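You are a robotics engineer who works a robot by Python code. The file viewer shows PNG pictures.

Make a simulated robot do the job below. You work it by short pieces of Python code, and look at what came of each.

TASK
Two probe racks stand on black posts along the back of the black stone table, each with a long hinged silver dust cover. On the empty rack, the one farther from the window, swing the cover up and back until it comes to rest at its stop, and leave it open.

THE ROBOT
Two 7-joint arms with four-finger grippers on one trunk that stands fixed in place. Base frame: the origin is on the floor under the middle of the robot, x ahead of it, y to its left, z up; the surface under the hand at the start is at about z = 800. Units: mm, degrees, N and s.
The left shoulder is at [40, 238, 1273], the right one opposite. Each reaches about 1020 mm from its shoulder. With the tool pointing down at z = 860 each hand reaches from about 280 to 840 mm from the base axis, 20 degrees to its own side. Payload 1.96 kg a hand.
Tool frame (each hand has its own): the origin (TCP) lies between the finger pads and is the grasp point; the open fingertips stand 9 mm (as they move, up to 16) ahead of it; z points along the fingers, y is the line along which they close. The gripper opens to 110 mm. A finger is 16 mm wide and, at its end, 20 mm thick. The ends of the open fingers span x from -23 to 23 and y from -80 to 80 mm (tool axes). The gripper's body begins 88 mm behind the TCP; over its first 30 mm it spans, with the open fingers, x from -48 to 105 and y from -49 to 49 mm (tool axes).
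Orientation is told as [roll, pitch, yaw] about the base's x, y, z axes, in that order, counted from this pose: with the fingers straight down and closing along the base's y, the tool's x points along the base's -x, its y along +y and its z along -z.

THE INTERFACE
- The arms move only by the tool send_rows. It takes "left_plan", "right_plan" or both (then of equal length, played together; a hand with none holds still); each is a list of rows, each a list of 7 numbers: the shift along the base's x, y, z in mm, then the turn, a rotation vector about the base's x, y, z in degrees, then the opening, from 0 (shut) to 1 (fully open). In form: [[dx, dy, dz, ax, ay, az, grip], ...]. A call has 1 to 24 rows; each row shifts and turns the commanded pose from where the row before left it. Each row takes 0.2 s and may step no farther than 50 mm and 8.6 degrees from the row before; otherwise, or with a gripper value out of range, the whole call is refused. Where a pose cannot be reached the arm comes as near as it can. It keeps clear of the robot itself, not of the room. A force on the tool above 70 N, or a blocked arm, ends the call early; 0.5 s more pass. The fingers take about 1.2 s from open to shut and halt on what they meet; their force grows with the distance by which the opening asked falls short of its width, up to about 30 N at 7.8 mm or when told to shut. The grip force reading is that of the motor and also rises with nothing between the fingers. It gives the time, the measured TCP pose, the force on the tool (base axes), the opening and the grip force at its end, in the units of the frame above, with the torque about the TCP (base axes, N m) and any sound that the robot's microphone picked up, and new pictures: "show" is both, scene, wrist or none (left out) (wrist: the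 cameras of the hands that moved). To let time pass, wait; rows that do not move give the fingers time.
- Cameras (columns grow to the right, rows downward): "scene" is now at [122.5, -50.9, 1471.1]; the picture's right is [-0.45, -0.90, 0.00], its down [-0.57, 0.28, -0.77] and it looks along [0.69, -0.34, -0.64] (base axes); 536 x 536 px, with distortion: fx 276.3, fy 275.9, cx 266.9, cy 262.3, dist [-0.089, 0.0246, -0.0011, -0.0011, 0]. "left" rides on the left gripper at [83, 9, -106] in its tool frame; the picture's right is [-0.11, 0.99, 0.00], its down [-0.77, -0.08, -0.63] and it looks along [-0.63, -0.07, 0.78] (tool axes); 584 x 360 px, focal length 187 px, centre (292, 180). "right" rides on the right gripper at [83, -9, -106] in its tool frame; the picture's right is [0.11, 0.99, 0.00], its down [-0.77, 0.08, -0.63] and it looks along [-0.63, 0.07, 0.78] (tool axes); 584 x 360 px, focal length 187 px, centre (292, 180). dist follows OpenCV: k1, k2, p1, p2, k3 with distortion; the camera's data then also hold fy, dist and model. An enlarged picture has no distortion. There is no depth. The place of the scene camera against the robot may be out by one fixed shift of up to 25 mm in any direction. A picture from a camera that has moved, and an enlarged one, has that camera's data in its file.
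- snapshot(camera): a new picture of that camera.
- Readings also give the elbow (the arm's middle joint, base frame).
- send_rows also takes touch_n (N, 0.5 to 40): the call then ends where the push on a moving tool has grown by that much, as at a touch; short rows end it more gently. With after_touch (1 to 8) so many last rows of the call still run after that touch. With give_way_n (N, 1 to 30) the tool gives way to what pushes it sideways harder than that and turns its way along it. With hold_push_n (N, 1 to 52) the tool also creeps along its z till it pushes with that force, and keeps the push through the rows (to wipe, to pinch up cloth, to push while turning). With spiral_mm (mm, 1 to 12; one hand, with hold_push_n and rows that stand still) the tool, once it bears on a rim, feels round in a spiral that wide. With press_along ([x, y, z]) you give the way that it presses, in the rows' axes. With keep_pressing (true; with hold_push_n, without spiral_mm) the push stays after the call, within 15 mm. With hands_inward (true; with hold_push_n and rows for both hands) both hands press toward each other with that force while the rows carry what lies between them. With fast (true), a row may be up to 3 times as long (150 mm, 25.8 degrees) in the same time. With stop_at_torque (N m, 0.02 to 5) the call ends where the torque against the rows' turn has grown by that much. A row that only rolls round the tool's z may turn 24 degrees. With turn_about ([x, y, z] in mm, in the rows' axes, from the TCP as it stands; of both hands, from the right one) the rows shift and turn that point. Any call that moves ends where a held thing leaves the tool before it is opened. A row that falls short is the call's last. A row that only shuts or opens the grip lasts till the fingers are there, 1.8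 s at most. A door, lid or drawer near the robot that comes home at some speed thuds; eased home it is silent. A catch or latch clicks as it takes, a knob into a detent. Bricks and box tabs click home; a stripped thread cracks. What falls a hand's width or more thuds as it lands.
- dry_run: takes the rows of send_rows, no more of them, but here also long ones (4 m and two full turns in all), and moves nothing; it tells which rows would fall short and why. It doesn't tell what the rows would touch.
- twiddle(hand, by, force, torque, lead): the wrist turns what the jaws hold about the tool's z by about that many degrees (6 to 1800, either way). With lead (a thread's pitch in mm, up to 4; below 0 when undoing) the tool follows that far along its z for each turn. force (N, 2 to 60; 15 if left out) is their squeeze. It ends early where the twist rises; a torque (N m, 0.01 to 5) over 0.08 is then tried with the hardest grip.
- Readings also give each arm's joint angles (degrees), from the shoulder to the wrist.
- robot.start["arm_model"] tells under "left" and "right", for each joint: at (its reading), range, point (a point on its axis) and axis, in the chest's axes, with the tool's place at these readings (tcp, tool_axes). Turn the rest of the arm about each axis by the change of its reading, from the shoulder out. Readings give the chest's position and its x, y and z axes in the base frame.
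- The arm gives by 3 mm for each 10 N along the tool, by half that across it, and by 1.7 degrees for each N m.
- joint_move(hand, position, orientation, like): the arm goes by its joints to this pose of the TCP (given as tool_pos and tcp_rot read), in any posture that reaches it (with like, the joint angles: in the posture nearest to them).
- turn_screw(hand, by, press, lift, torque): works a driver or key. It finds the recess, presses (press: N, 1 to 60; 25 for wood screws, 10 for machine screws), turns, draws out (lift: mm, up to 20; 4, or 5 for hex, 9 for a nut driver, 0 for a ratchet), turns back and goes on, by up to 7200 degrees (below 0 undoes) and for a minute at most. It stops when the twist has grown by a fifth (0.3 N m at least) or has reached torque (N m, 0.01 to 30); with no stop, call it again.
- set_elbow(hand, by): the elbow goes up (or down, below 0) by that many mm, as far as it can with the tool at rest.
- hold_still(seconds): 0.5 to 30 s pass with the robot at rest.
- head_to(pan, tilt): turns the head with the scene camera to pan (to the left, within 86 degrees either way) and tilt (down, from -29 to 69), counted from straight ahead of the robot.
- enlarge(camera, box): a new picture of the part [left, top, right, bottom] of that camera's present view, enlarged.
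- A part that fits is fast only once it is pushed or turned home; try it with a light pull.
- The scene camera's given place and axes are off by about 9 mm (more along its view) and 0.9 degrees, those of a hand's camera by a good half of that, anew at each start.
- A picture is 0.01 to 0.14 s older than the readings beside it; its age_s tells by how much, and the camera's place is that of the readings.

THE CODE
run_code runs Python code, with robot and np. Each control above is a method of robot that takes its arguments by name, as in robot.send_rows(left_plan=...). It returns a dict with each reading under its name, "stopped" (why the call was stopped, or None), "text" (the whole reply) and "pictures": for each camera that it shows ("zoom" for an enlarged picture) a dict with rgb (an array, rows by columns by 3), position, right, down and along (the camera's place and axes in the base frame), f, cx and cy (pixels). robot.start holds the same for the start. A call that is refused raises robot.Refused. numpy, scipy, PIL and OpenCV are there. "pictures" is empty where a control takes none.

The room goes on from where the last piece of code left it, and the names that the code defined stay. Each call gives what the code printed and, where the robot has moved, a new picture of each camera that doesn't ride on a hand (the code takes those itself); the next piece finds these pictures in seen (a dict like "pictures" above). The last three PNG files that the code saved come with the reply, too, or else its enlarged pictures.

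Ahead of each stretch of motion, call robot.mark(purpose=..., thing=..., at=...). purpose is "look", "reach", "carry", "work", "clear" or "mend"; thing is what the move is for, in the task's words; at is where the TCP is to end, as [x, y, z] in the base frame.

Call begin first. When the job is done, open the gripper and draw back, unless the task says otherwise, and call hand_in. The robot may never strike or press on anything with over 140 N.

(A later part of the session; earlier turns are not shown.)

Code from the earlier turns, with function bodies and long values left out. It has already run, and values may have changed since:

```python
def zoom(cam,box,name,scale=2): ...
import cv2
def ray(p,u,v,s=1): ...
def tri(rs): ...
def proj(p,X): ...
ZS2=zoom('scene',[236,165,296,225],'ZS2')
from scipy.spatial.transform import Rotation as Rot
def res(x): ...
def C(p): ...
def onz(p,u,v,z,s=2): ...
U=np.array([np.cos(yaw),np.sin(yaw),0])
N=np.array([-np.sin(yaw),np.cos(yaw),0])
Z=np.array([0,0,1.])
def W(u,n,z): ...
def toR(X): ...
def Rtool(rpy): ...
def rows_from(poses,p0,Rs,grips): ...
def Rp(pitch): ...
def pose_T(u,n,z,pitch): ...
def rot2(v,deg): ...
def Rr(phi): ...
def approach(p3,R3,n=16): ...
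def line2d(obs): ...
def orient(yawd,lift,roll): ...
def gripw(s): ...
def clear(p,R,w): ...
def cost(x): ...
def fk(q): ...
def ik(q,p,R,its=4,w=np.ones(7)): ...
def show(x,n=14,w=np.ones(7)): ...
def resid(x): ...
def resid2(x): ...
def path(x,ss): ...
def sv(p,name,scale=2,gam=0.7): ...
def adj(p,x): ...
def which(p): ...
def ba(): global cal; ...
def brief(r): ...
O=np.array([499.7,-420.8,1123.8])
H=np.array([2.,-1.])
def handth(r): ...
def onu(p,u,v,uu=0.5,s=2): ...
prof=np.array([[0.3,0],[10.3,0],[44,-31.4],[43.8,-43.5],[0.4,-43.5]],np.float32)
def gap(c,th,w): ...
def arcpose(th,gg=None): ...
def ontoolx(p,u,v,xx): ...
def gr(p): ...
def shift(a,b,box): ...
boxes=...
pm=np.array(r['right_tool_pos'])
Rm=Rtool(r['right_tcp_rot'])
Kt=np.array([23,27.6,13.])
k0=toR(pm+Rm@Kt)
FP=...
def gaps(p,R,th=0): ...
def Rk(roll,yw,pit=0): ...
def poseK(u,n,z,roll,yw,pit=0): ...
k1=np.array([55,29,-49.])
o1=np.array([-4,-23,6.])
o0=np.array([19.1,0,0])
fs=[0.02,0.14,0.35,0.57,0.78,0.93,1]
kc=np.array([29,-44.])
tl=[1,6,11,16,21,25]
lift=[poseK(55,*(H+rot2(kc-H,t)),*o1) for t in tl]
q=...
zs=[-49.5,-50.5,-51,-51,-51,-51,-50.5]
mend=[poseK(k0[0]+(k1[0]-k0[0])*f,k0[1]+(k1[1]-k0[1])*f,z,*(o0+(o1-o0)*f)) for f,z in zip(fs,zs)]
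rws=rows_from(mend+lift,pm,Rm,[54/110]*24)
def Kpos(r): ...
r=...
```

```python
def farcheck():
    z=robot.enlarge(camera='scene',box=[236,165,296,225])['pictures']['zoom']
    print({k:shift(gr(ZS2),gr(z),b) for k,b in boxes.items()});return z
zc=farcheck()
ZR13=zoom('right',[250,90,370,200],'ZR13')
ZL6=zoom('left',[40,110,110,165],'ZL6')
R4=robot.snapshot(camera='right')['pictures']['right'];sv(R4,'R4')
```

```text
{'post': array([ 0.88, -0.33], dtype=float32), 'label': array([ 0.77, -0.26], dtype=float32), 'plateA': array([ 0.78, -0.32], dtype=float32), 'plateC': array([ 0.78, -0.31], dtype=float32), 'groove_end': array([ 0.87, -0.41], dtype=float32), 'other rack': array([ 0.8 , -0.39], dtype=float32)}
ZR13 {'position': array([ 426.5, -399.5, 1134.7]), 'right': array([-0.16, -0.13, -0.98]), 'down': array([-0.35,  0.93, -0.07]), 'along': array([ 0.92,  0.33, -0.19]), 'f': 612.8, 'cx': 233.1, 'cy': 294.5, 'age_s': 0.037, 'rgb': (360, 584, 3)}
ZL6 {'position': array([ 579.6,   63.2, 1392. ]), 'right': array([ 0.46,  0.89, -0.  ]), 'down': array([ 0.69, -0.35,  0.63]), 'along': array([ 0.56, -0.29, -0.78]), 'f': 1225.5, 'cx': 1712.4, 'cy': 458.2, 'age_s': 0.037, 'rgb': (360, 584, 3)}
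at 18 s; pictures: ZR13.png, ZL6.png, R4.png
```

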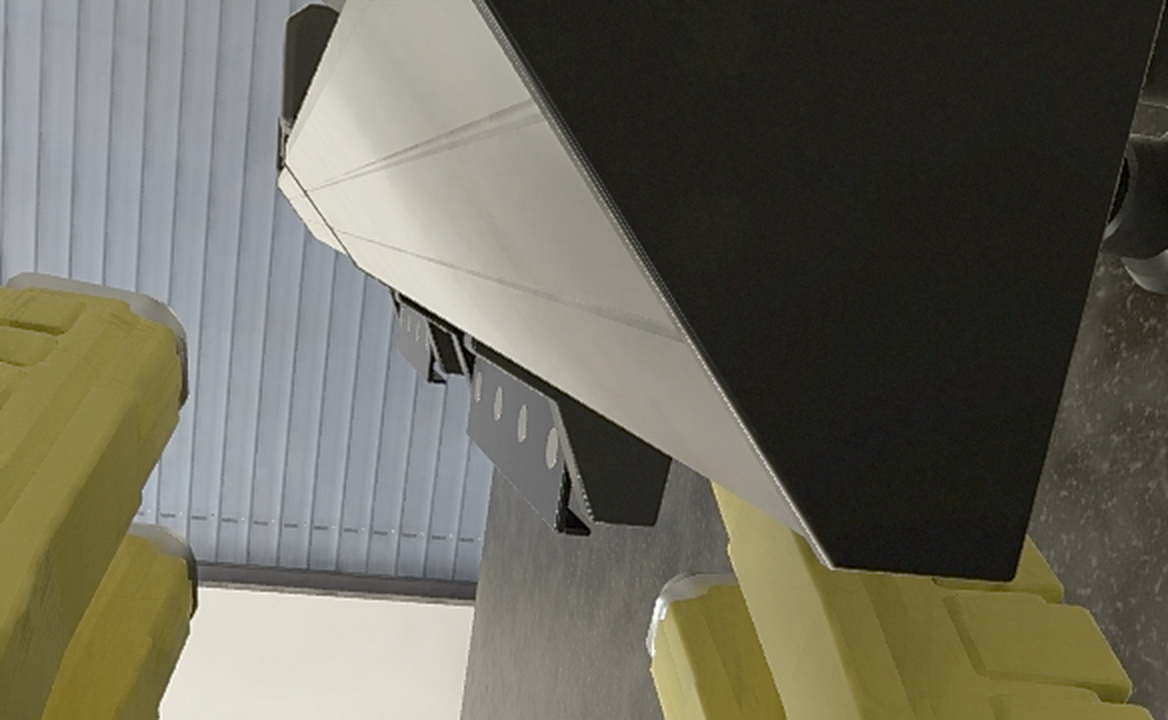

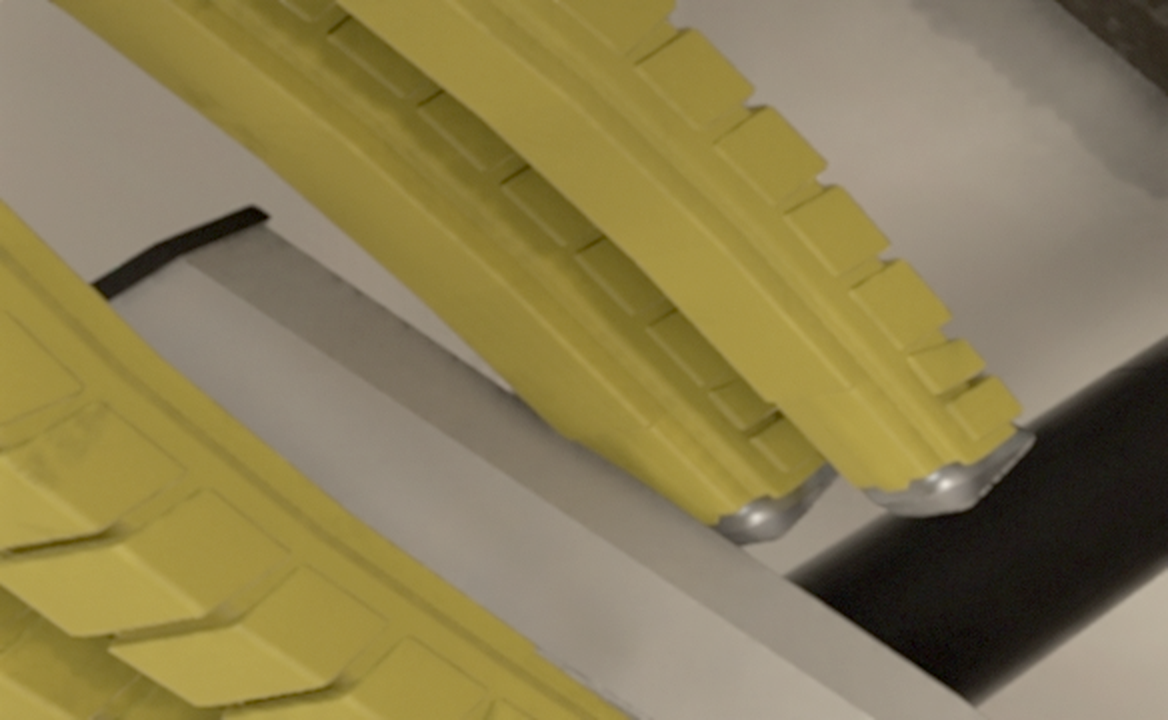

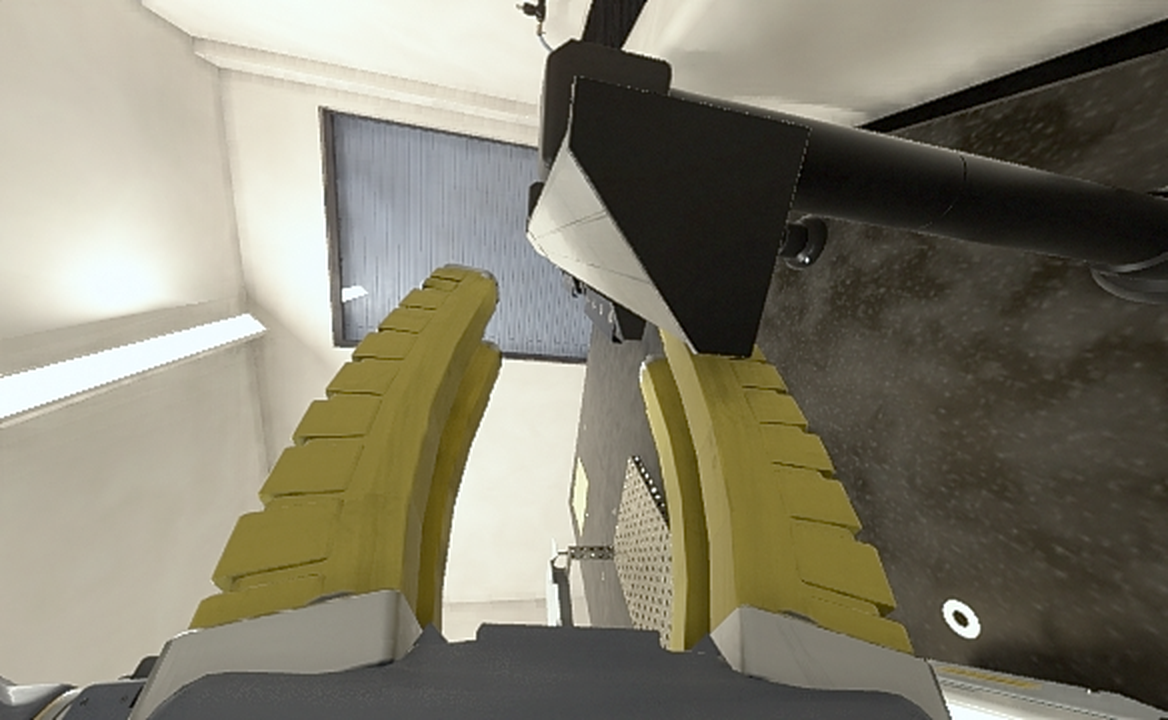

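```python
def zoomg(cam,box,name,gam=0.45,scale=2):
    p=robot.enlarge(camera=cam,box=box)['pictures']['zoom'];sv(p,name,scale,gam);return p
ZS9=zoomg('scene',[250,195,290,235],'ZS9')
ZS10=zoomg('scene',[232,182,267,217],'ZS10')
ZR14=zoomg('right',[275,128,345,178],'ZR14')
```

```text
at 18 s; pictures: ZS9.png, ZS10.png, ZR14.png
```

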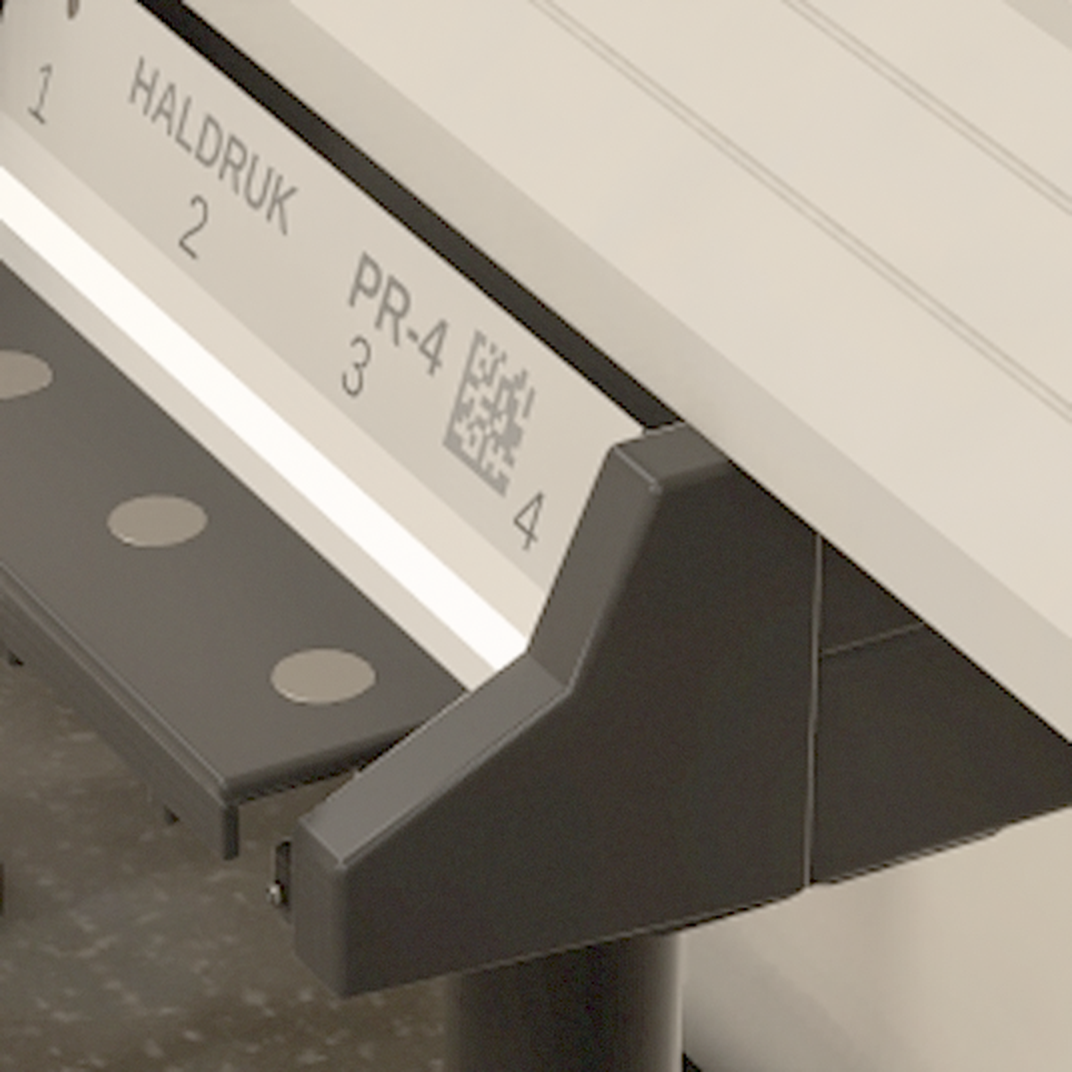

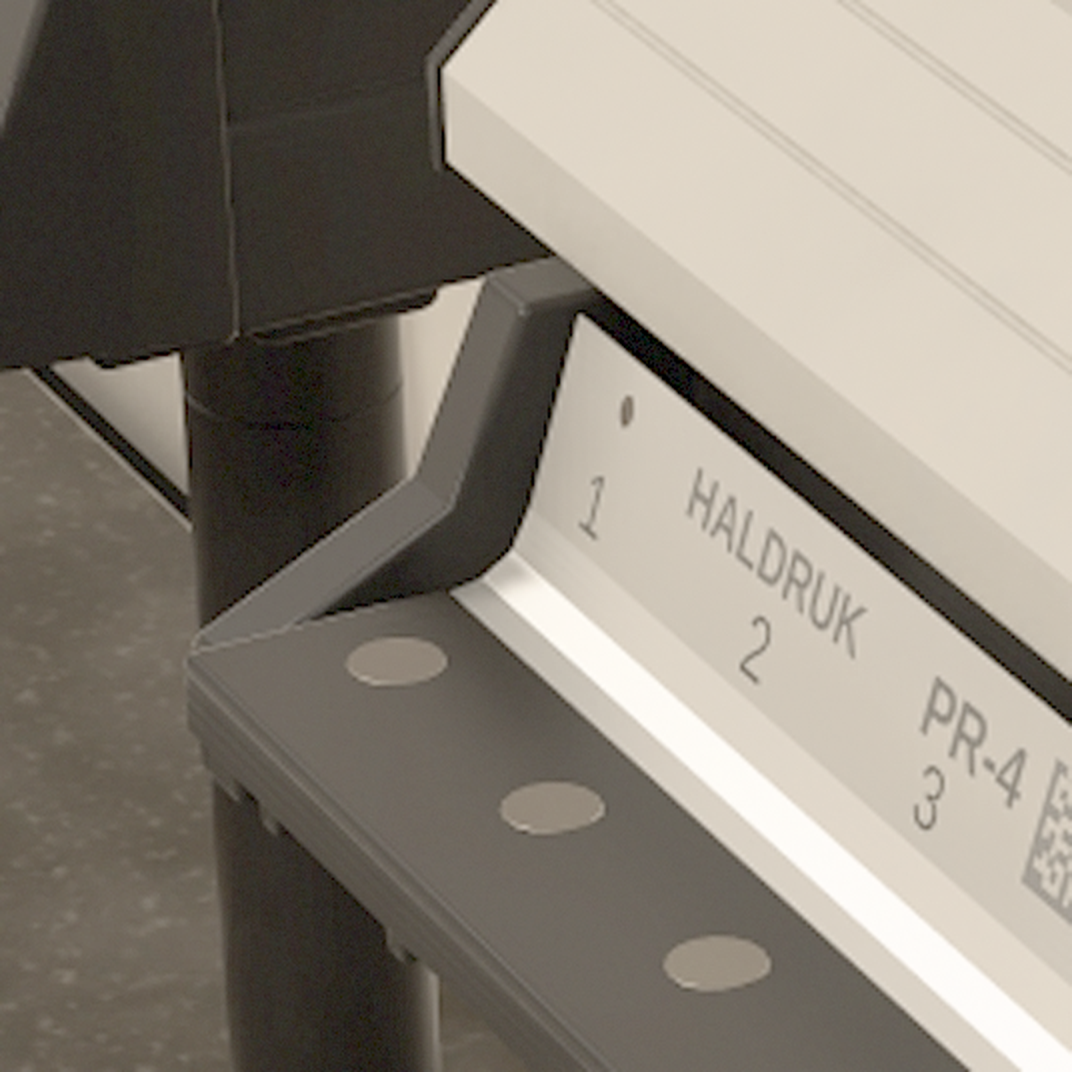

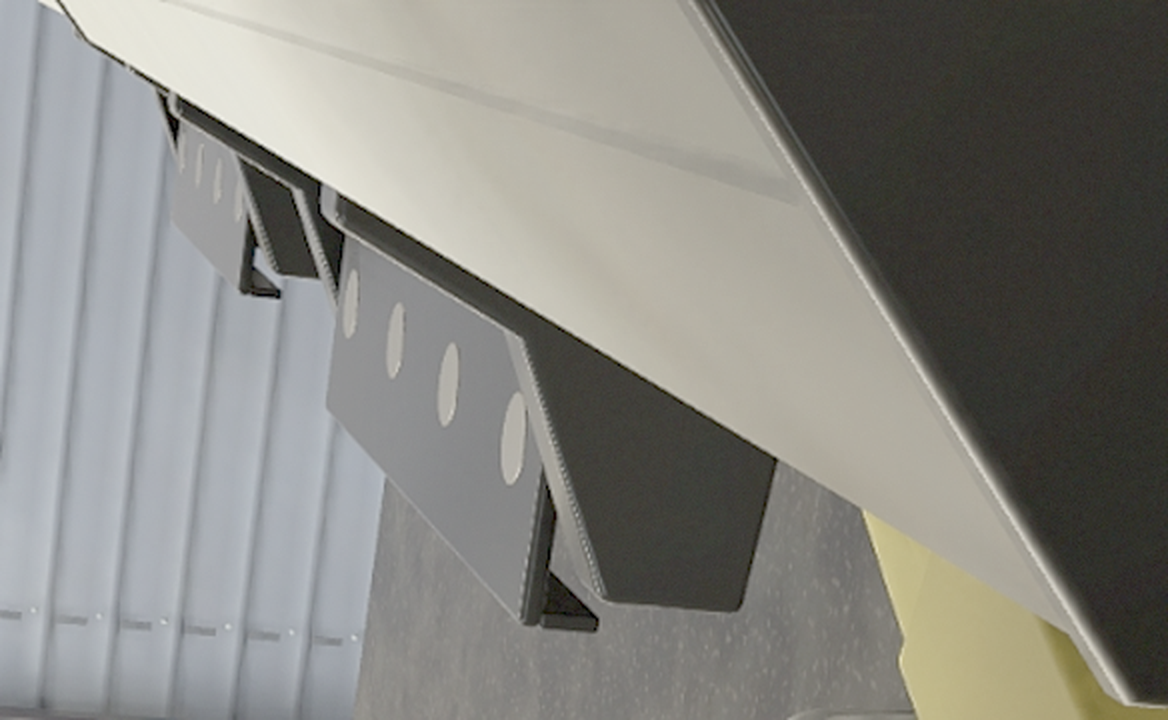

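```python
ZS11=zoomg('scene',[203,158,248,203],'ZS11')
ZL7=zoomg('left',[222,228,302,282],'ZL7')
ZL8=zoomg('left',[140,170,240,232],'ZL8')
```

```text
at 18 s; pictures: ZS11.png, ZL7.png, ZL8.png
```

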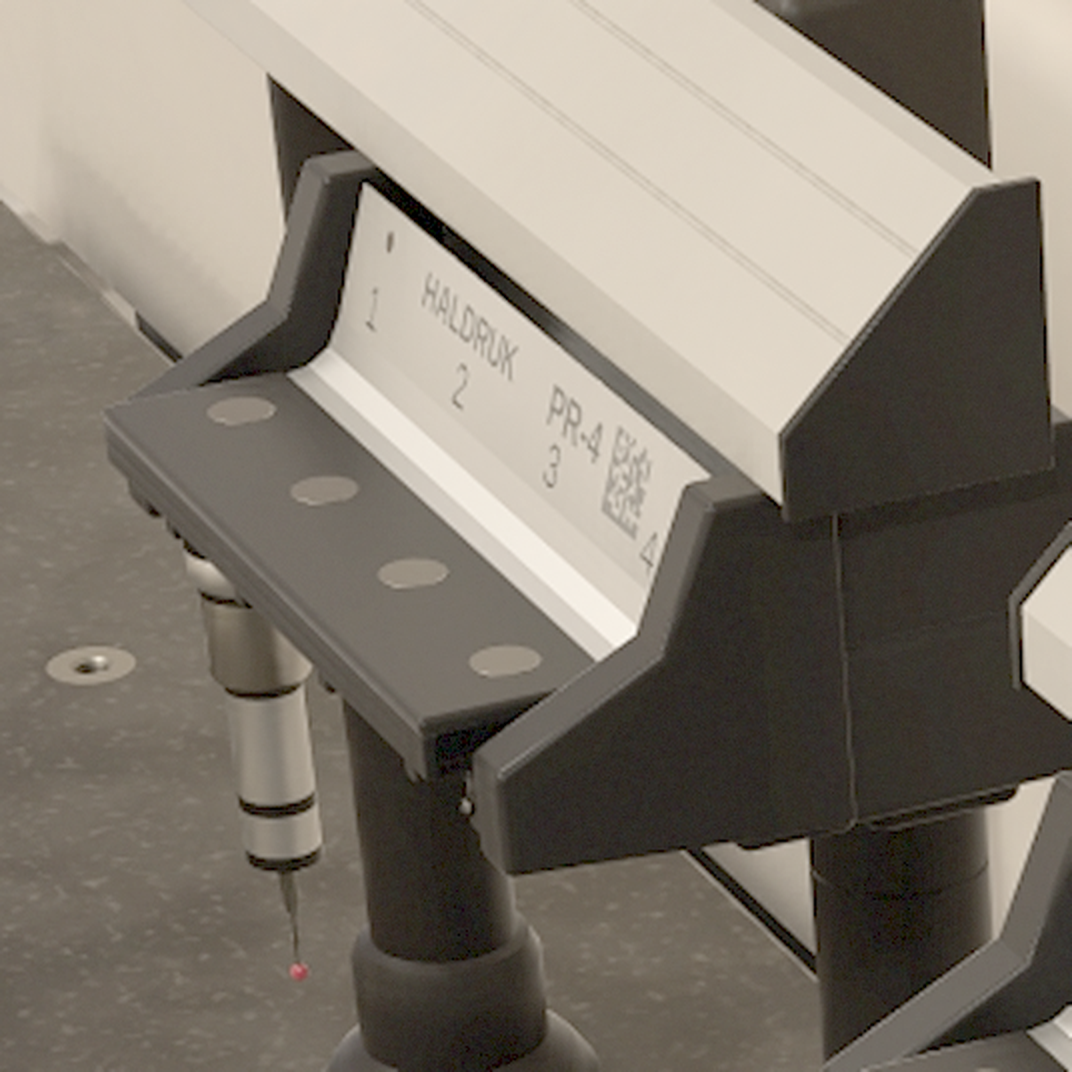

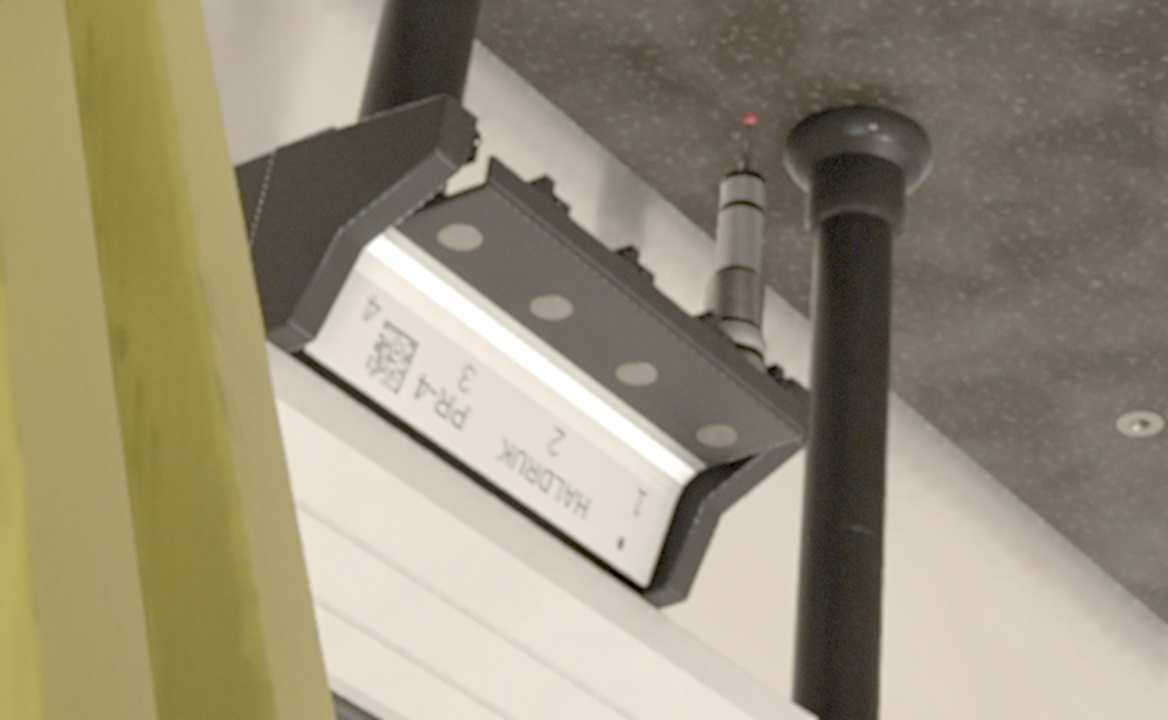

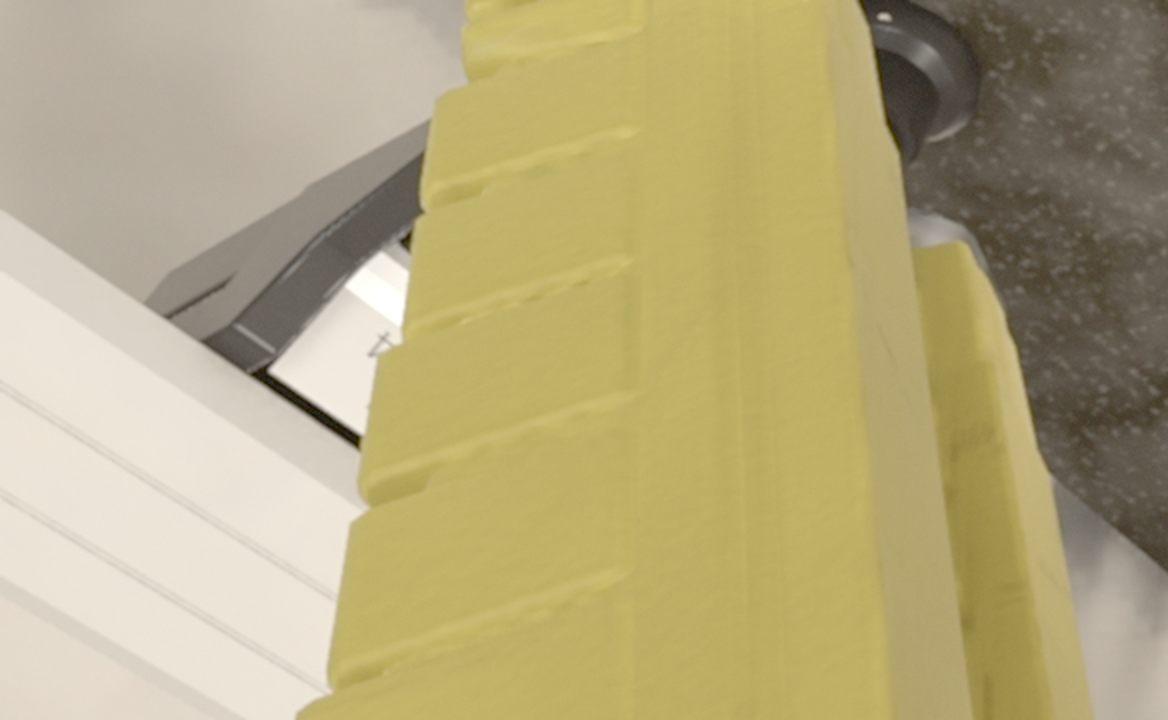

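```python
d=(N*1.0+Z*8)/4
robot.mark(purpose='work',thing='dust cover of the empty probe rack',at=[float(a) for a in np.array(r['right_tool_pos'])+4*d])
r=robot.send_rows(right_plan=[[*map(float,d),0,0,0,54/110]]*4);brief(r);print('K',Kpos(r))
zc=farcheck();sv(zc,'zc')
ZL9=zoomg('left',[40,110,110,165],'ZL9',0.7)
```

```text
t: 19.4
right_tool_pos: [551.2, -358.2, 1111.0]
right_tcp_rot: [-83.9, 3.8, 71.0]
right_force: [-0.6, -4.7, -24.5]
right_ft_torque: [0.31, -0.14, 0.01]
right_grip_width: 58.7
right_finger_force: 15.5
right_joint angles: [55.4, 61.5, -78.0, 142.1, 23.3, -121.6, 37.8]
right_elbow: [240.6, -614.1, 1146.2]
right joints allow a turn about the tool's z of: [250.0, -260.0]
K [ 55.    32.45 -40.04]
{'post': array([-1.28, -1.31], dtype=float32), 'label': array([-1.44, -0.86], dtype=float32), 'plateA': array([-1.45, -1.31], dtype=float32), 'plateC': array([-1.58, -1.08], dtype=float32), 'groove_end': array([-1.52, -1.16], dtype=float32), 'other rack': array([-1.42, -1.42], dtype=float32)}
at 19 s; pictures: scene, zc.png, ZL9.png
```

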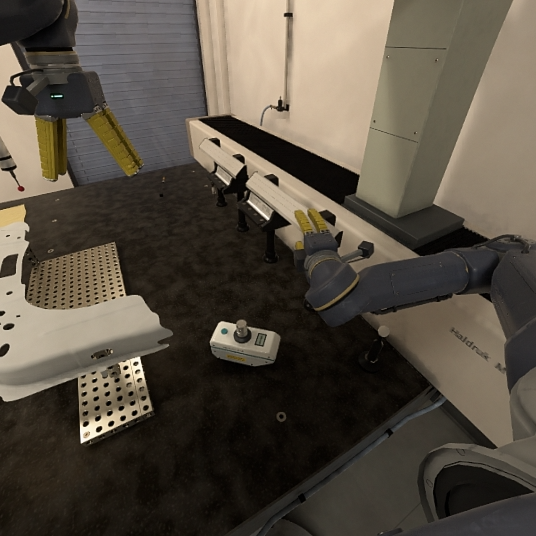

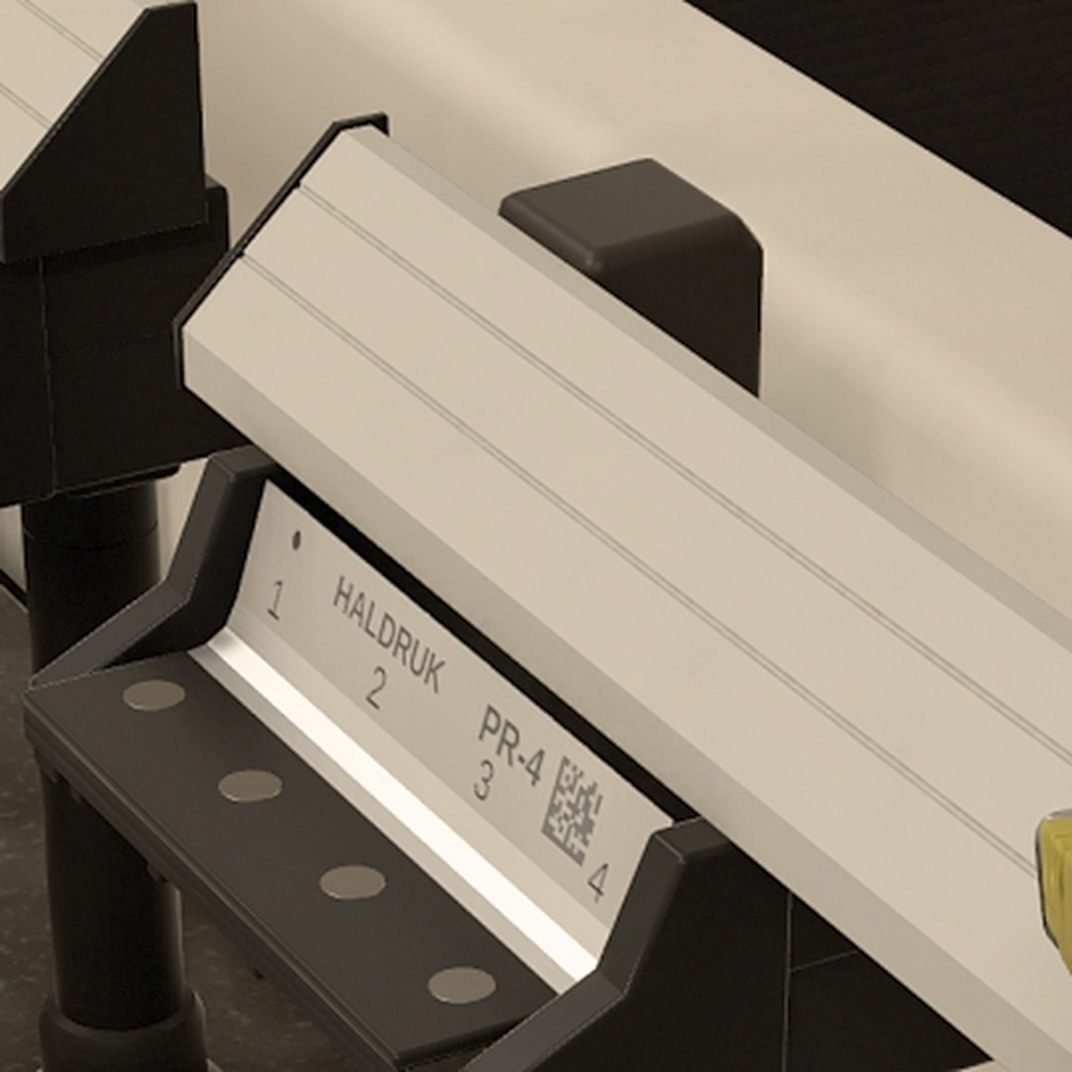

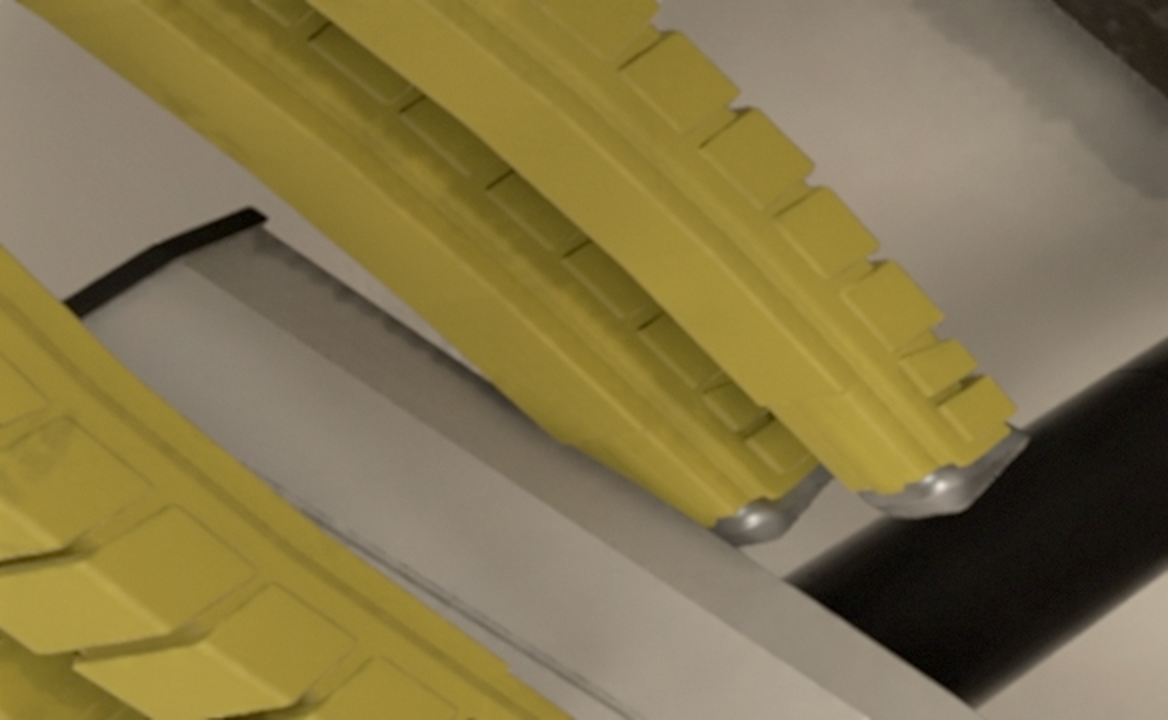

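```python
M={}
for k,v in {'flap_nt':[(ZS9,226,785),(ZR14,524,622)],'flap_nb':[(ZS9,228,857),(ZR14,596,630)],'flap_ft':[(ZS10,190,660),(ZR14,328,408)],
 'cheek_t':[(ZS9,343,863),(ZR14,606,598)],'cheek_b':[(ZS9,343,995),(ZR14,740,610)],'knee':[(ZS9,573,690),(ZR14,523,338),(ZL8,320,236)],
 'top':[(ZS9,659,488),(ZL8,234,324)],'top_in':[(ZS9,614,446),(ZL8,277,354)],
 'd4':[(ZS9,323,676),(ZR14,513,438)],'d3':[(ZS9,157,520),(ZR14,448,384)],'d1':[(ZS10,396,661),(ZR14,350,303)]}.items():
    X,e=tri([ray(C(p),u,w,2) for p,u,w in v]);M[k]=toR(X);print(k,M[k],e)
print('far rack (same design)')
F={}
for k,v in {'top':[(ZS11,712,508),(ZL7,291,321)],'top_in':[(ZS11,687,487),(ZL7,314,338)],'knee':[(ZS11,664,655),(ZL7,342,230)],'flap_nt':[(ZS11,422,722),(ZL7,488,183)],'flap_nb':[(ZS11,424,778),(ZL7,493,157)],
 'flap_ft':[(ZS11,105,412),(ZL7,806,438)],'cheek_t':[(ZS11,500,776),(ZL7,440,148)],'cheek_b':[(ZS11,508,873),(ZL7,447,95)],
 'lab_top_far':[(ZS11,365,182),(ZL7,648,588)],'lab_bot_far':[(ZS11,288,374),(ZL7,705,466)],'lab_mid_far':[(ZS11,328,346),(ZL7,685,485)],'d4':[(ZS11,505,661),(ZL7,459,237)],'d1':[(ZS11,241,410),(ZL7,716,435)],
 'pin0':[(ZS11,465,806),(ZL7,477,142)],'fork1':[(ZS11,412,778),(ZL7,547,177)],'fork2':[(ZS11,328,690),(ZL7,632,247)]}.items():
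    X,e=tri([ray(C(p),u,w,2) for p,u,w in v]);F[k]=toR(X);print(k,F[k]-F['top']+M['top'],e)
uf=M['flap_ft'][0]
for nm,uv in (('lab top',(579,313)),('l2',(530,505)),('l3',(512,550)),('l4',(482,576)),('lab bot',(452,589))):print(nm,onu(ZS10,*uv,uu=uf+1))
```

```text
flap_nt [223.99  94.64 -73.51] [0.49 0.49]
flap_nb [223.56  94.79 -82.05] [0.5 0.5]
flap_ft [365.98  94.03 -74.15] [0.63 0.63]
cheek_t [210.87  87.97 -78.41] [0.09 0.09]
cheek_b [210.59  88.16 -94.16] [0.43 0.43]
knee [211.34  60.46 -65.34] [0.56 0.35 0.31]
top [211.76  49.8  -44.88] [0.18 0.18]
top_in [221.85  49.34 -45.07] [0.08 0.08]
d4 [237.29  75.73 -72.63] [0.52 0.52]
d3 [275.96  75.54 -72.87] [0.5 0.5]
d1 [352.86  75.09 -73.15] [0.58 0.58]
far rack (same design)
top [211.76  49.8  -44.88] [0.15 0.15]
top_in [219.76  50.29 -44.36] [0.19 0.19]
knee [212.46  59.2  -66.42] [0.01 0.01]
flap_nt [222.65  95.   -73.4 ] [0.01 0.01]
flap_nb [222.84  95.2  -81.6 ] [0.8 0.8]
flap_ft [366.15  93.48 -74.86] [0.59 0.59]
cheek_t [211.59  87.56 -79.33] [0.05 0.05]
cheek_b [209.75  88.32 -93.66] [0.39 0.39]
lab_top_far [365.4   44.32 -44.93] [0.48 0.48]
lab_bot_far [361.73  62.72 -72.81] [0.47 0.47]
lab_mid_far [364.2   54.39 -70.5 ] [0.38 0.38]
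d4 [236.18  75.68 -72.51] [0.46 0.46]
d1 [347.85  76.18 -71.73] [0.35 0.35]
pin0 [222.19  89.45 -87.3 ] [0.67 0.67]
fork1 [252.69  86.72 -95.49] [0.77 0.77]
fork2 [291.19  85.78 -96.08] [0.74 0.74]
lab top [ 44.56 -45.37]
l2 [ 51.5  -66.78]
l3 [ 53.96 -71.68]
l4 [ 57.81 -73.93]
lab bot [ 61.59 -74.6 ]
at 19 s; pictures: none, as the robot has not moved
```

```python
def boxd(X,lo,hi):
    rr=(X-O)@np.column_stack([U,N,Z]);return np.linalg.norm(np.maximum(np.maximum(np.array(lo)-rr,rr-np.array(hi)),0),axis=-1).min()
tt=np.linspace(0,1,30)[:,None]
CAMP=np.array([[x,y,z] for x in(48,80,105,125) for y in(-35,20) for z in(-88 if x<110 else -110,-145)])
FALL=np.vstack(list(FP.values()))
def report(q,p,R):
    _,_,ps,_=fk(q)
    fore=np.vstack([ps[3]+(ps[4]-ps[3])*tt,ps[4]+(ps[5]-ps[4])*tt]);up=ps[1]+(ps[3]-ps[1])*tt
    rail=([0,-38,-44],[407,44,0]);mod=([210,-10,-97],[378,95,-44])
    return 'el %s wr %s fore %.0f up %.0f cam %.0f fing-mod %.0f'%(ps[3].round(0),ps[5].round(0),boxd(fore,*rail),boxd(up,*rail),boxd(p+CAMP@R.T,*rail),boxd(p+FALL@R.T,*mod))
# commanded pose now: measured pose plus what the load holds back
pm=np.array(r['right_tool_pos'])+np.array([0.5,2.4,7.8]);Rm=Rk(*o1)
k0=toR(pm+Rm@Kt);print(k0)
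def trip(o2,k2,n=14):
    out=[poseK(k0[0],k0[1]+1,k0[2]-6,*o1),poseK(k0[0],k0[1]+4,-47,*o1),poseK(k0[0]+1,k0[1]+13,-50,*o1)]
    a=np.array([k0[0]+1,k0[1]+13,-50]);b=a+np.array([10,70,0]);c=k2+np.array([-60,40,5])
    ts=np.linspace(0,1,n+1)[1:];s_=0.5*ts+0.5*ts*ts*(3-2*ts)
    for s in s_:
        k=(1-s)**3*a+3*(1-s)**2*s*b+3*(1-s)*s*s*c+s**3*k2
        out.append(poseK(*k,*(o1+(o2-o1)*(1-(1-s)**1.6))))
    return out
for o2 in ([-4,-50,25],[-15,-45,30],[-25,-45,30]):
    print(o2);q=np.array(r['right_joint angles'])
    for i,(p,R) in enumerate(trip(np.array(o2,float),np.array([260,104,-90.]))):
        q=ik(q,p,R,6)
        if i%2==0:print(toR(p+R@Kt).round(0),q.round(0),report(q,p,R))
```

```text
[ 55.67  34.72 -32.15]
[-4, -50, 25]
[ 56.  36. -38.] [  56.   61.  -78.  142.   23. -122.   38.] el [ 242. -611. 1143.] wr [ 338. -280. 1137.] fore 175 up 302 cam 46 fing-mod 136
[ 57.  48. -50.] [  54.   59.  -78.  142.   22. -124.   38.] el [ 250. -601. 1129.] wr [ 338. -267. 1125.] fore 175 up 290 cam 49 fing-mod 135
[ 63.  67. -51.] [  52.   52.  -72.  140.   33. -136.   41.] el [ 279. -568. 1098.] wr [ 354. -233. 1136.] fore 161 up 249 cam 53 fing-mod 125
[ 83.  91. -55.] [  49.   43.  -63.  135.   44. -149.   43.] el [ 309. -516. 1056.] wr [ 388. -192. 1147.] fore 135 up 202 cam 51 fing-mod 103
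[118. 110. -63.] [  48.   34.  -57.  126.   49. -156.   44.] el [ 337. -459. 1029.] wr [ 442. -156. 1155.] fore 107 up 172 cam 61 fing-mod 72
[162. 121. -73.] [  51.   28.  -56.  114.   50. -155.   44.] el [ 365. -421. 1034.] wr [ 504. -131. 1159.] fore 83 up 142 cam 75 fing-mod 39
[206. 122. -82.] [  56.   26.  -58.  103.   50. -149.   44.] el [ 390. -403. 1057.] wr [ 562. -122. 1160.] fore 63 up 111 cam 76 fing-mod 18
[240. 114. -88.] [  60.   25.  -61.   94.   49. -141.   42.] el [ 407. -397. 1080.] wr [ 605. -125. 1160.] fore 48 up 91 cam 70 fing-mod 7
[260. 104. -90.] [  63.   25.  -63.   90.   48. -136.   40.] el [ 414. -397. 1096.] wr [ 628. -133. 1159.] fore 39 up 84 cam 60 fing-mod 3
[-15, -45, 30]
[ 56.  36. -38.] [  56.   61.  -78.  142.   23. -122.   38.] el [ 242. -611. 1143.] wr [ 338. -280. 1137.] fore 175 up 302 cam 46 fing-mod 136
[ 57.  48. -50.] [  54.   59.  -78.  142.   22. -124.   38.] el [ 250. -601. 1129.] wr [ 338. -267. 1125.] fore 175 up 290 cam 49 fing-mod 135
[ 63.  67. -51.] [  53.   53.  -73.  140.   34. -135.   39.] el [ 279. -571. 1104.] wr [ 353. -236. 1138.] fore 161 up 250 cam 52 fing-mod 124
[ 83.  91. -55.] [  51.   44.  -65.  136.   46. -147.   40.] el [ 311. -524. 1070.] wr [ 387. -198. 1153.] fore 133 up 202 cam 46 fing-mod 101
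[118. 110. -63.] [  51.   36.  -59.  127.   54. -153.   39.] el [ 341. -475. 1050.] wr [ 439. -164. 1164.] fore 101 up 164 cam 53 fing-mod 72
[162. 121. -73.] [  54.   31.  -59.  116.   57. -151.   37.] el [ 370. -442. 1058.] wr [ 501. -143. 1170.] fore 70 up 133 cam 66 fing-mod 36
[206. 122. -82.] [  59.   29.  -62.  105.   57. -144.   34.] el [ 394. -425. 1082.] wr [ 558. -135. 1172.] fore 48 up 106 cam 70 fing-mod 21
[240. 114. -88.] [  63.   28.  -64.   96.   55. -135.   29.] el [ 408. -417. 1103.] wr [ 600. -139. 1173.] fore 34 up 91 cam 65 fing-mod 10
[260. 104. -90.] [  65.   28.  -66.   92.   53. -130.   26.] el [ 414. -416. 1115.] wr [ 623. -148. 1172.] fore 26 up 85 cam 55 fing-mod 0
[-25, -45, 30]
[ 56.  36. -38.] [  56.   61.  -78.  142.   23. -122.   38.] el [ 242. -611. 1143.] wr [ 338. -280. 1137.] fore 175 up 302 cam 46 fing-mod 136
[ 57.  48. -50.] [  54.   59.  -78.  142.   22. -124.   38.] el [ 250. -601. 1129.] wr [ 338. -267. 1125.] fore 175 up 290 cam 49 fing-mod 135
[ 63.  67. -51.] [  53.   53.  -73.  140.   34. -135.   38.] el [ 280. -571. 1104.] wr [ 353. -235. 1138.] fore 160 up 249 cam 51 fing-mod 123
[ 83.  91. -55.] [  51.   44.  -66.  135.   47. -147.   37.] el [ 313. -524. 1072.] wr [ 387. -196. 1151.] fore 132 up 200 cam 45 fing-mod 101
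[118. 110. -63.] [  52.   36.  -61.  127.   55. -154.   35.] el [ 344. -476. 1054.] wr [ 440. -162. 1161.] fore 100 up 161 cam 53 fing-mod 72
[162. 121. -73.] [  56.   31.  -61.  115.   58. -152.   32.] el [ 373. -444. 1065.] wr [ 501. -139. 1166.] fore 68 up 128 cam 68 fing-mod 37
[206. 122. -82.] [  61.   29.  -65.  104.   58. -144.   27.] el [ 397. -427. 1091.] wr [ 558. -132. 1168.] fore 46 up 102 cam 72 fing-mod 26
[240. 114. -88.] [  65.   28.  -68.   96.   56. -135.   22.] el [ 412. -418. 1111.] wr [ 601. -135. 1168.] fore 32 up 88 cam 66 fing-mod 17
[260. 104. -90.] [  67.   28.  -69.   91.   55. -129.   18.] el [ 417. -417. 1123.] wr [ 623. -143. 1168.] fore 25 up 82 cam 57 fing-mod 7
at 19 s; pictures: none, as the robot has not moved
```

```python
def raise_elbow(q,by):
    p,R,ps,ax=fk(q);z1=ps[3][2]+by;q=np.array(q,float)
    for it in range(400):
        pp,RR,ps,ax=fk(q)
        if ps[3][2]>=z1:break
        J=np.vstack([np.cross(ax,pp-ps).T/300,ax.T]);nv=np.linalg.svd(J)[2][-1]
        if fk(q+nv*0.1)[2][3][2]<ps[3][2]:nv=-nv
        q=ik(q+nv*0.7,p,R,2)
    return q
for by in (150,230,300):
  for o2 in ([-15,-47,25],):
    print(by,o2);q=np.array(r['right_joint angles'])
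    T=trip(np.array(o2,float),np.array([260,104,-90.]))+[poseK(274.6,82,-90,*o2),poseK(274.6,82,-55,*o2),poseK(274.6,55,-38,*o2)]
    for i,(p,R) in enumerate(T):
        q=ik(q,p,R,6)
        if i==2:q=raise_elbow(q,by)
        if i%2==0 or i>16:print(toR(p+R@Kt).round(0),q.round(0),report(q,p,R))
```

```text
150 [-15, -47, 25]
[ 56.  36. -38.] [  56.   61.  -78.  142.   23. -122.   38.] el [ 242. -611. 1143.] wr [ 338. -280. 1137.] fore 175 up 302 cam 46 fing-mod 136
[ 57.  48. -50.] [  96.   53. -131.  142.   41. -138.   77.] el [ 328. -575. 1281.] wr [ 338. -267. 1125.] fore 160 up 262 cam 49 fing-mod 135
[ 63.  67. -51.] [  91.   49. -121.  140.   55. -148.   80.] el [ 350. -555. 1262.] wr [ 353. -234. 1135.] fore 145 up 227 cam 52 fing-mod 124
[ 83.  91. -55.] [  87.   44. -111.  135.   72. -157.   84.] el [ 377. -525. 1243.] wr [ 386. -194. 1146.] fore 120 up 185 cam 48 fing-mod 102
[118. 110. -63.] [  87.   39. -108.  126.   80. -156.   82.] el [ 405. -489. 1244.] wr [ 438. -158. 1152.] fore 101 up 158 cam 57 fing-mod 73
[162. 121. -73.] [  87.   34. -105.  115.   78. -146.   72.] el [ 424. -459. 1244.] wr [ 499. -134. 1155.] fore 94 up 144 cam 73 fing-mod 39
[206. 122. -82.] [  87.   31. -103.  104.   74. -136.   61.] el [ 436. -437. 1242.] wr [ 556. -125. 1156.] fore 94 up 135 cam 79 fing-mod 23
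[240. 114. -88.] [  86.   29. -103.   96.   70. -128.   53.] el [ 442. -423. 1241.] wr [ 598. -127. 1155.] fore 96 up 131 cam 74 fing-mod 13
[260. 104. -90.] [  86.   28. -103.   91.   68. -123.   48.] el [ 444. -419. 1241.] wr [ 621. -135. 1154.] fore 96 up 130 cam 65 fing-mod 2
[275.  82. -90.] [  87.   29. -103.   88.   64. -117.   43.] el [ 441. -426. 1243.] wr [ 637. -156. 1154.] fore 93 up 133 cam 43 fing-mod 0
[275.  82. -55.] [  89.   30. -102.   90.   67. -119.   42.] el [ 440. -430. 1262.] wr [ 637. -156. 1189.] fore 116 up 151 cam 46 fing-mod 0
[275.  55. -38.] [  91.   33. -101.   91.   66. -117.   39.] el [ 430. -450. 1272.] wr [ 638. -183. 1206.] fore 124 up 165 cam 35 fing-mod 0
230 [-15, -47, 25]
[ 56.  36. -38.] [  56.   61.  -78.  142.   23. -122.   38.] el [ 242. -611. 1143.] wr [ 338. -280. 1137.] fore 175 up 302 cam 46 fing-mod 136
[ 57.  48. -50.] [ 109.   41. -152.  142.   52. -144.  100.] el [ 374. -517. 1361.] wr [ 338. -267. 1125.] fore 158 up 276 cam 49 fing-mod 135
[ 63.  67. -51.] [ 107.   39. -144.  140.   65. -148.  101.] el [ 389. -500. 1353.] wr [ 353. -234. 1135.] fore 154 up 258 cam 52 fing-mod 124
[ 83.  91. -55.] [ 106.   34. -138.  135.   76. -146.   99.] el [ 412. -465. 1357.] wr [ 386. -194. 1146.] fore 154 up 250 cam 48 fing-mod 102
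[118. 110. -63.] [ 106.   29. -133.  126.   80. -138.   90.] el [ 429. -434. 1360.] wr [ 438. -158. 1152.] fore 160 up 246 cam 57 fing-mod 73
[162. 121. -73.] [ 104.   27. -128.  115.   80. -129.   78.] el [ 440. -414. 1349.] wr [ 499. -134. 1155.] fore 163 up 233 cam 73 fing-mod 39
[206. 122. -82.] [ 101.   25. -125.  104.   78. -121.   67.] el [ 449. -400. 1335.] wr [ 556. -125. 1156.] fore 162 up 217 cam 79 fing-mod 23
[240. 114. -88.] [  99.   24. -123.   96.   76. -115.   59.] el [ 453. -392. 1323.] wr [ 598. -127. 1155.] fore 157 up 205 cam 74 fing-mod 13
[260. 104. -90.] [  98.   24. -123.   91.   74. -111.   54.] el [ 454. -390. 1317.] wr [ 621. -135. 1154.] fore 152 up 198 cam 65 fing-mod 2
[275.  82. -90.] [  98.   25. -122.   88.   71. -107.   50.] el [ 451. -400. 1314.] wr [ 637. -156. 1154.] fore 142 up 196 cam 43 fing-mod 0
[275.  82. -55.] [ 101.   26. -122.   90.   73. -108.   48.] el [ 446. -405. 1335.] wr [ 637. -156. 1189.] fore 165 up 218 cam 46 fing-mod 0
[275.  55. -38.] [ 103.   29. -121.   91.   72. -106.   45.] el [ 435. -426. 1345.] wr [ 638. -183. 1206.] fore 164 up 230 cam 35 fing-mod 0
300 [-15, -47, 25]
[ 56.  36. -38.] [  56.   61.  -78.  142.   23. -122.   38.] el [ 242. -611. 1143.] wr [ 338. -280. 1137.] fore 175 up 302 cam 46 fing-mod 136
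[ 57.  48. -50.] [ 117.   23. -169.  142.   62. -143.  125.] el [ 420. -406. 1430.] wr [ 338. -268. 1125.] fore 167 up 313 cam 49 fing-mod 135
[ 63.  67. -51.] [ 118.   19. -165.  140.   69. -138.  121.] el [ 427. -375. 1441.] wr [ 353. -234. 1135.] fore 180 up 320 cam 52 fing-mod 124
[ 83.  91. -55.] [ 119.   15. -159.  135.   73. -127.  111.] el [ 432. -344. 1453.] wr [ 386. -194. 1145.] fore 197 up 330 cam 48 fing-mod 102
[118. 110. -63.] [ 118.   14. -153.  126.   77. -116.   97.] el [ 436. -329. 1452.] wr [ 438. -158. 1152.] fore 211 up 331 cam 57 fing-mod 73
[162. 121. -73.] [ 116.   13. -149.  115.   79. -108.   83.] el [ 443. -323. 1438.] wr [ 499. -134. 1155.] fore 220 up 318 cam 73 fing-mod 39
[206. 122. -82.] [ 113.   13. -146.  104.   80. -101.   72.] el [ 451. -322. 1419.] wr [ 556. -125. 1156.] fore 220 up 301 cam 79 fing-mod 23
[240. 114. -88.] [ 111.   14. -145.   96.   80.  -97.   64.] el [ 456. -323. 1402.] wr [ 598. -127. 1155.] fore 212 up 285 cam 74 fing-mod 13
[260. 104. -90.] [ 109.   14. -144.   91.   79.  -94.   59.] el [ 458. -326. 1392.] wr [ 621. -135. 1154.] fore 204 up 275 cam 65 fing-mod 2
[275.  82. -90.] [ 109.   16. -144.   88.   76.  -91.   55.] el [ 457. -339. 1386.] wr [ 637. -156. 1154.] fore 187 up 267 cam 43 fing-mod 0
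[275.  82. -55.] [ 112.   17. -143.   90.   78.  -91.   53.] el [ 449. -344. 1410.] wr [ 637. -156. 1189.] fore 206 up 290 cam 46 fing-mod 0
[275.  55. -38.] [ 114.   19. -143.   91.   77.  -90.   50.] el [ 439. -367. 1420.] wr [ 638. -183. 1206.] fore 195 up 299 cam 35 fing-mod 0
at 19 s; pictures: none, as the robot has not moved
```

```python
o2=np.array([-12,-47,25.]);k2=np.array([254,108,-91.])
T=trip(o2,k2);rws=rows_from(T,pm,Rm,[54/110]*24)
print(max(np.linalg.norm(a[3:6]) for a in rws),max(np.linalg.norm(a[:3]) for a in rws))
robot.mark(purpose='mend',thing='dust cover of the empty probe rack',at=[float(a) for a in T[2][0]])
r=robot.send_rows(right_plan=rws[:3]);brief(r);print('K',Kpos(r))
if np.linalg.norm(r['right_force'])<3:
    r=robot.set_elbow(hand='right',by=185);brief(r);print('K',Kpos(r))
    q=np.array(r['right_joint angles'])
    for i,(p,R) in enumerate(T[3:]):
        q=ik(q,p,R,6)
        if i%2:print(toR(p+R@Kt).round(0),q.round(0),report(q,p,R))
    rws=rows_from(T[3:],np.array(r['right_tool_pos']),Rtool(r['right_tcp_rot']),[54/110]*24)
    print(robot.dry_run(right_plan=rws)['text'])
```

```text
3.253517758059627 24.606989125453534
t: 20.4
right_tool_pos: [552.0, -342.8, 1101.3]
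right_tcp_rot: [-84.4, 4.1, 70.8]
right_force: [0.1, -0.1, -0.5]
right_ft_torque: [0.01, -0.02, 0.0]
right_grip_width: 55.0
right_finger_force: 2.7
right_joint angles: [53.6, 58.8, -78.0, 141.4, 21.9, -124.2, 38.2]
right_elbow: [251.7, -601.5, 1127.7]
right joints allow a turn about the tool's z of: [250.0, -260.0]
K [ 56.85  47.55 -49.52]
t: 22.7
right_tool_pos: [551.9, -343.1, 1101.1]
right_tcp_rot: [-84.3, 4.1, 70.8]
right_force: [0.3, 1.1, -0.2]
right_ft_torque: [-0.01, 0.01, -0.01]
right_grip_width: 55.0
right_finger_force: 2.7
right_joint angles: [102.2, 48.2, -140.1, 141.4, 46.2, -142.1, 87.3]
right_elbow: [349.1, -555.5, 1314.3]
K [ 56.69  47.27 -49.74]
[ 63.  67. -51.] [  98.   46. -131.  140.   60. -149.   89.] el [ 366. -538. 1300.] wr [ 353. -234. 1135.] fore 147 up 236 cam 53 fing-mod 125
[ 82.  91. -55.] [  95.   41. -122.  135.   75. -155.   92.] el [ 392. -508. 1289.] wr [ 385. -194. 1146.] fore 131 up 205 cam 50 fing-mod 104
[116. 112. -64.] [  95.   36. -119.  127.   81. -150.   88.] el [ 416. -472. 1293.] wr [ 435. -157. 1153.] fore 125 up 190 cam 58 fing-mod 76
[159. 124. -74.] [  94.   32. -115.  116.   81. -141.   78.] el [ 432. -446. 1287.] wr [ 495. -133. 1156.] fore 123 up 177 cam 75 fing-mod 43
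[201. 125. -83.] [  92.   29. -112.  105.   77. -132.   68.] el [ 441. -427. 1278.] wr [ 550. -123. 1156.] fore 121 up 165 cam 81 fing-mod 25
[234. 118. -89.] [  91.   28. -110.   97.   74. -125.   60.] el [ 446. -416. 1272.] wr [ 591. -125. 1155.] fore 119 up 157 cam 74 fing-mod 14
[254. 108. -91.] [  91.   27. -110.   93.   71. -121.   55.] el [ 448. -413. 1269.] wr [ 614. -133. 1155.] fore 117 up 154 cam 65 fing-mod 4
every row is in reach
at 23 s; pictures: scene
```

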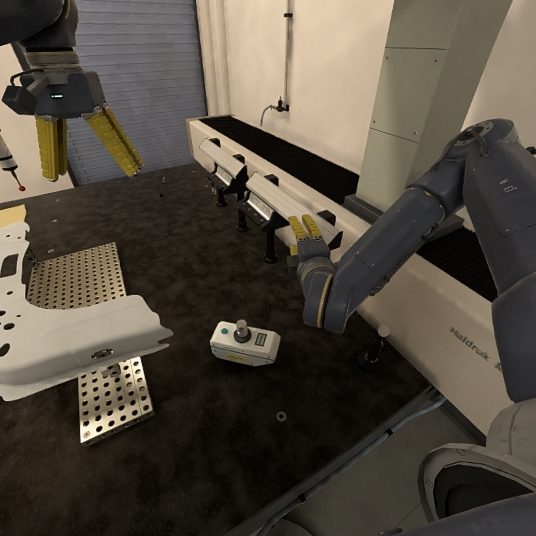

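```python
robot.mark(purpose='reach',thing='dust cover of the empty probe rack',at=[float(a) for a in poseK(274.6,82,-90,*o2)[0]])
r=robot.send_rows(right_plan=rws,show='wrist');brief(r);print('K',Kpos(r));cmd=T[-1]
R5=r['pictures']['right'];sv(R5,'R5',2,0.55)
ZR15=zoomg('right',[210,60,400,200],'ZR15')
```

```text
t: 25.9
right_tool_pos: [765.6, -273.5, 1059.3]
right_tcp_rot: [-64.8, 10.8, 52.0]
right_force: [-0.8, 0.4, -0.5]
right_ft_torque: [-0.02, -0.02, -0.01]
right_grip_width: 55.0
right_finger_force: 2.6
right_joint angles: [89.1, 27.8, -106.9, 92.5, 69.8, -121.9, 53.5]
right_elbow: [444.2, -415.6, 1254.4]
right joints allow a turn about the tool's z of: [210.0, -230.0]
K [255.84 109.14 -90.16]
at 26 s; pictures: scene, R5.png, ZR15.png
```

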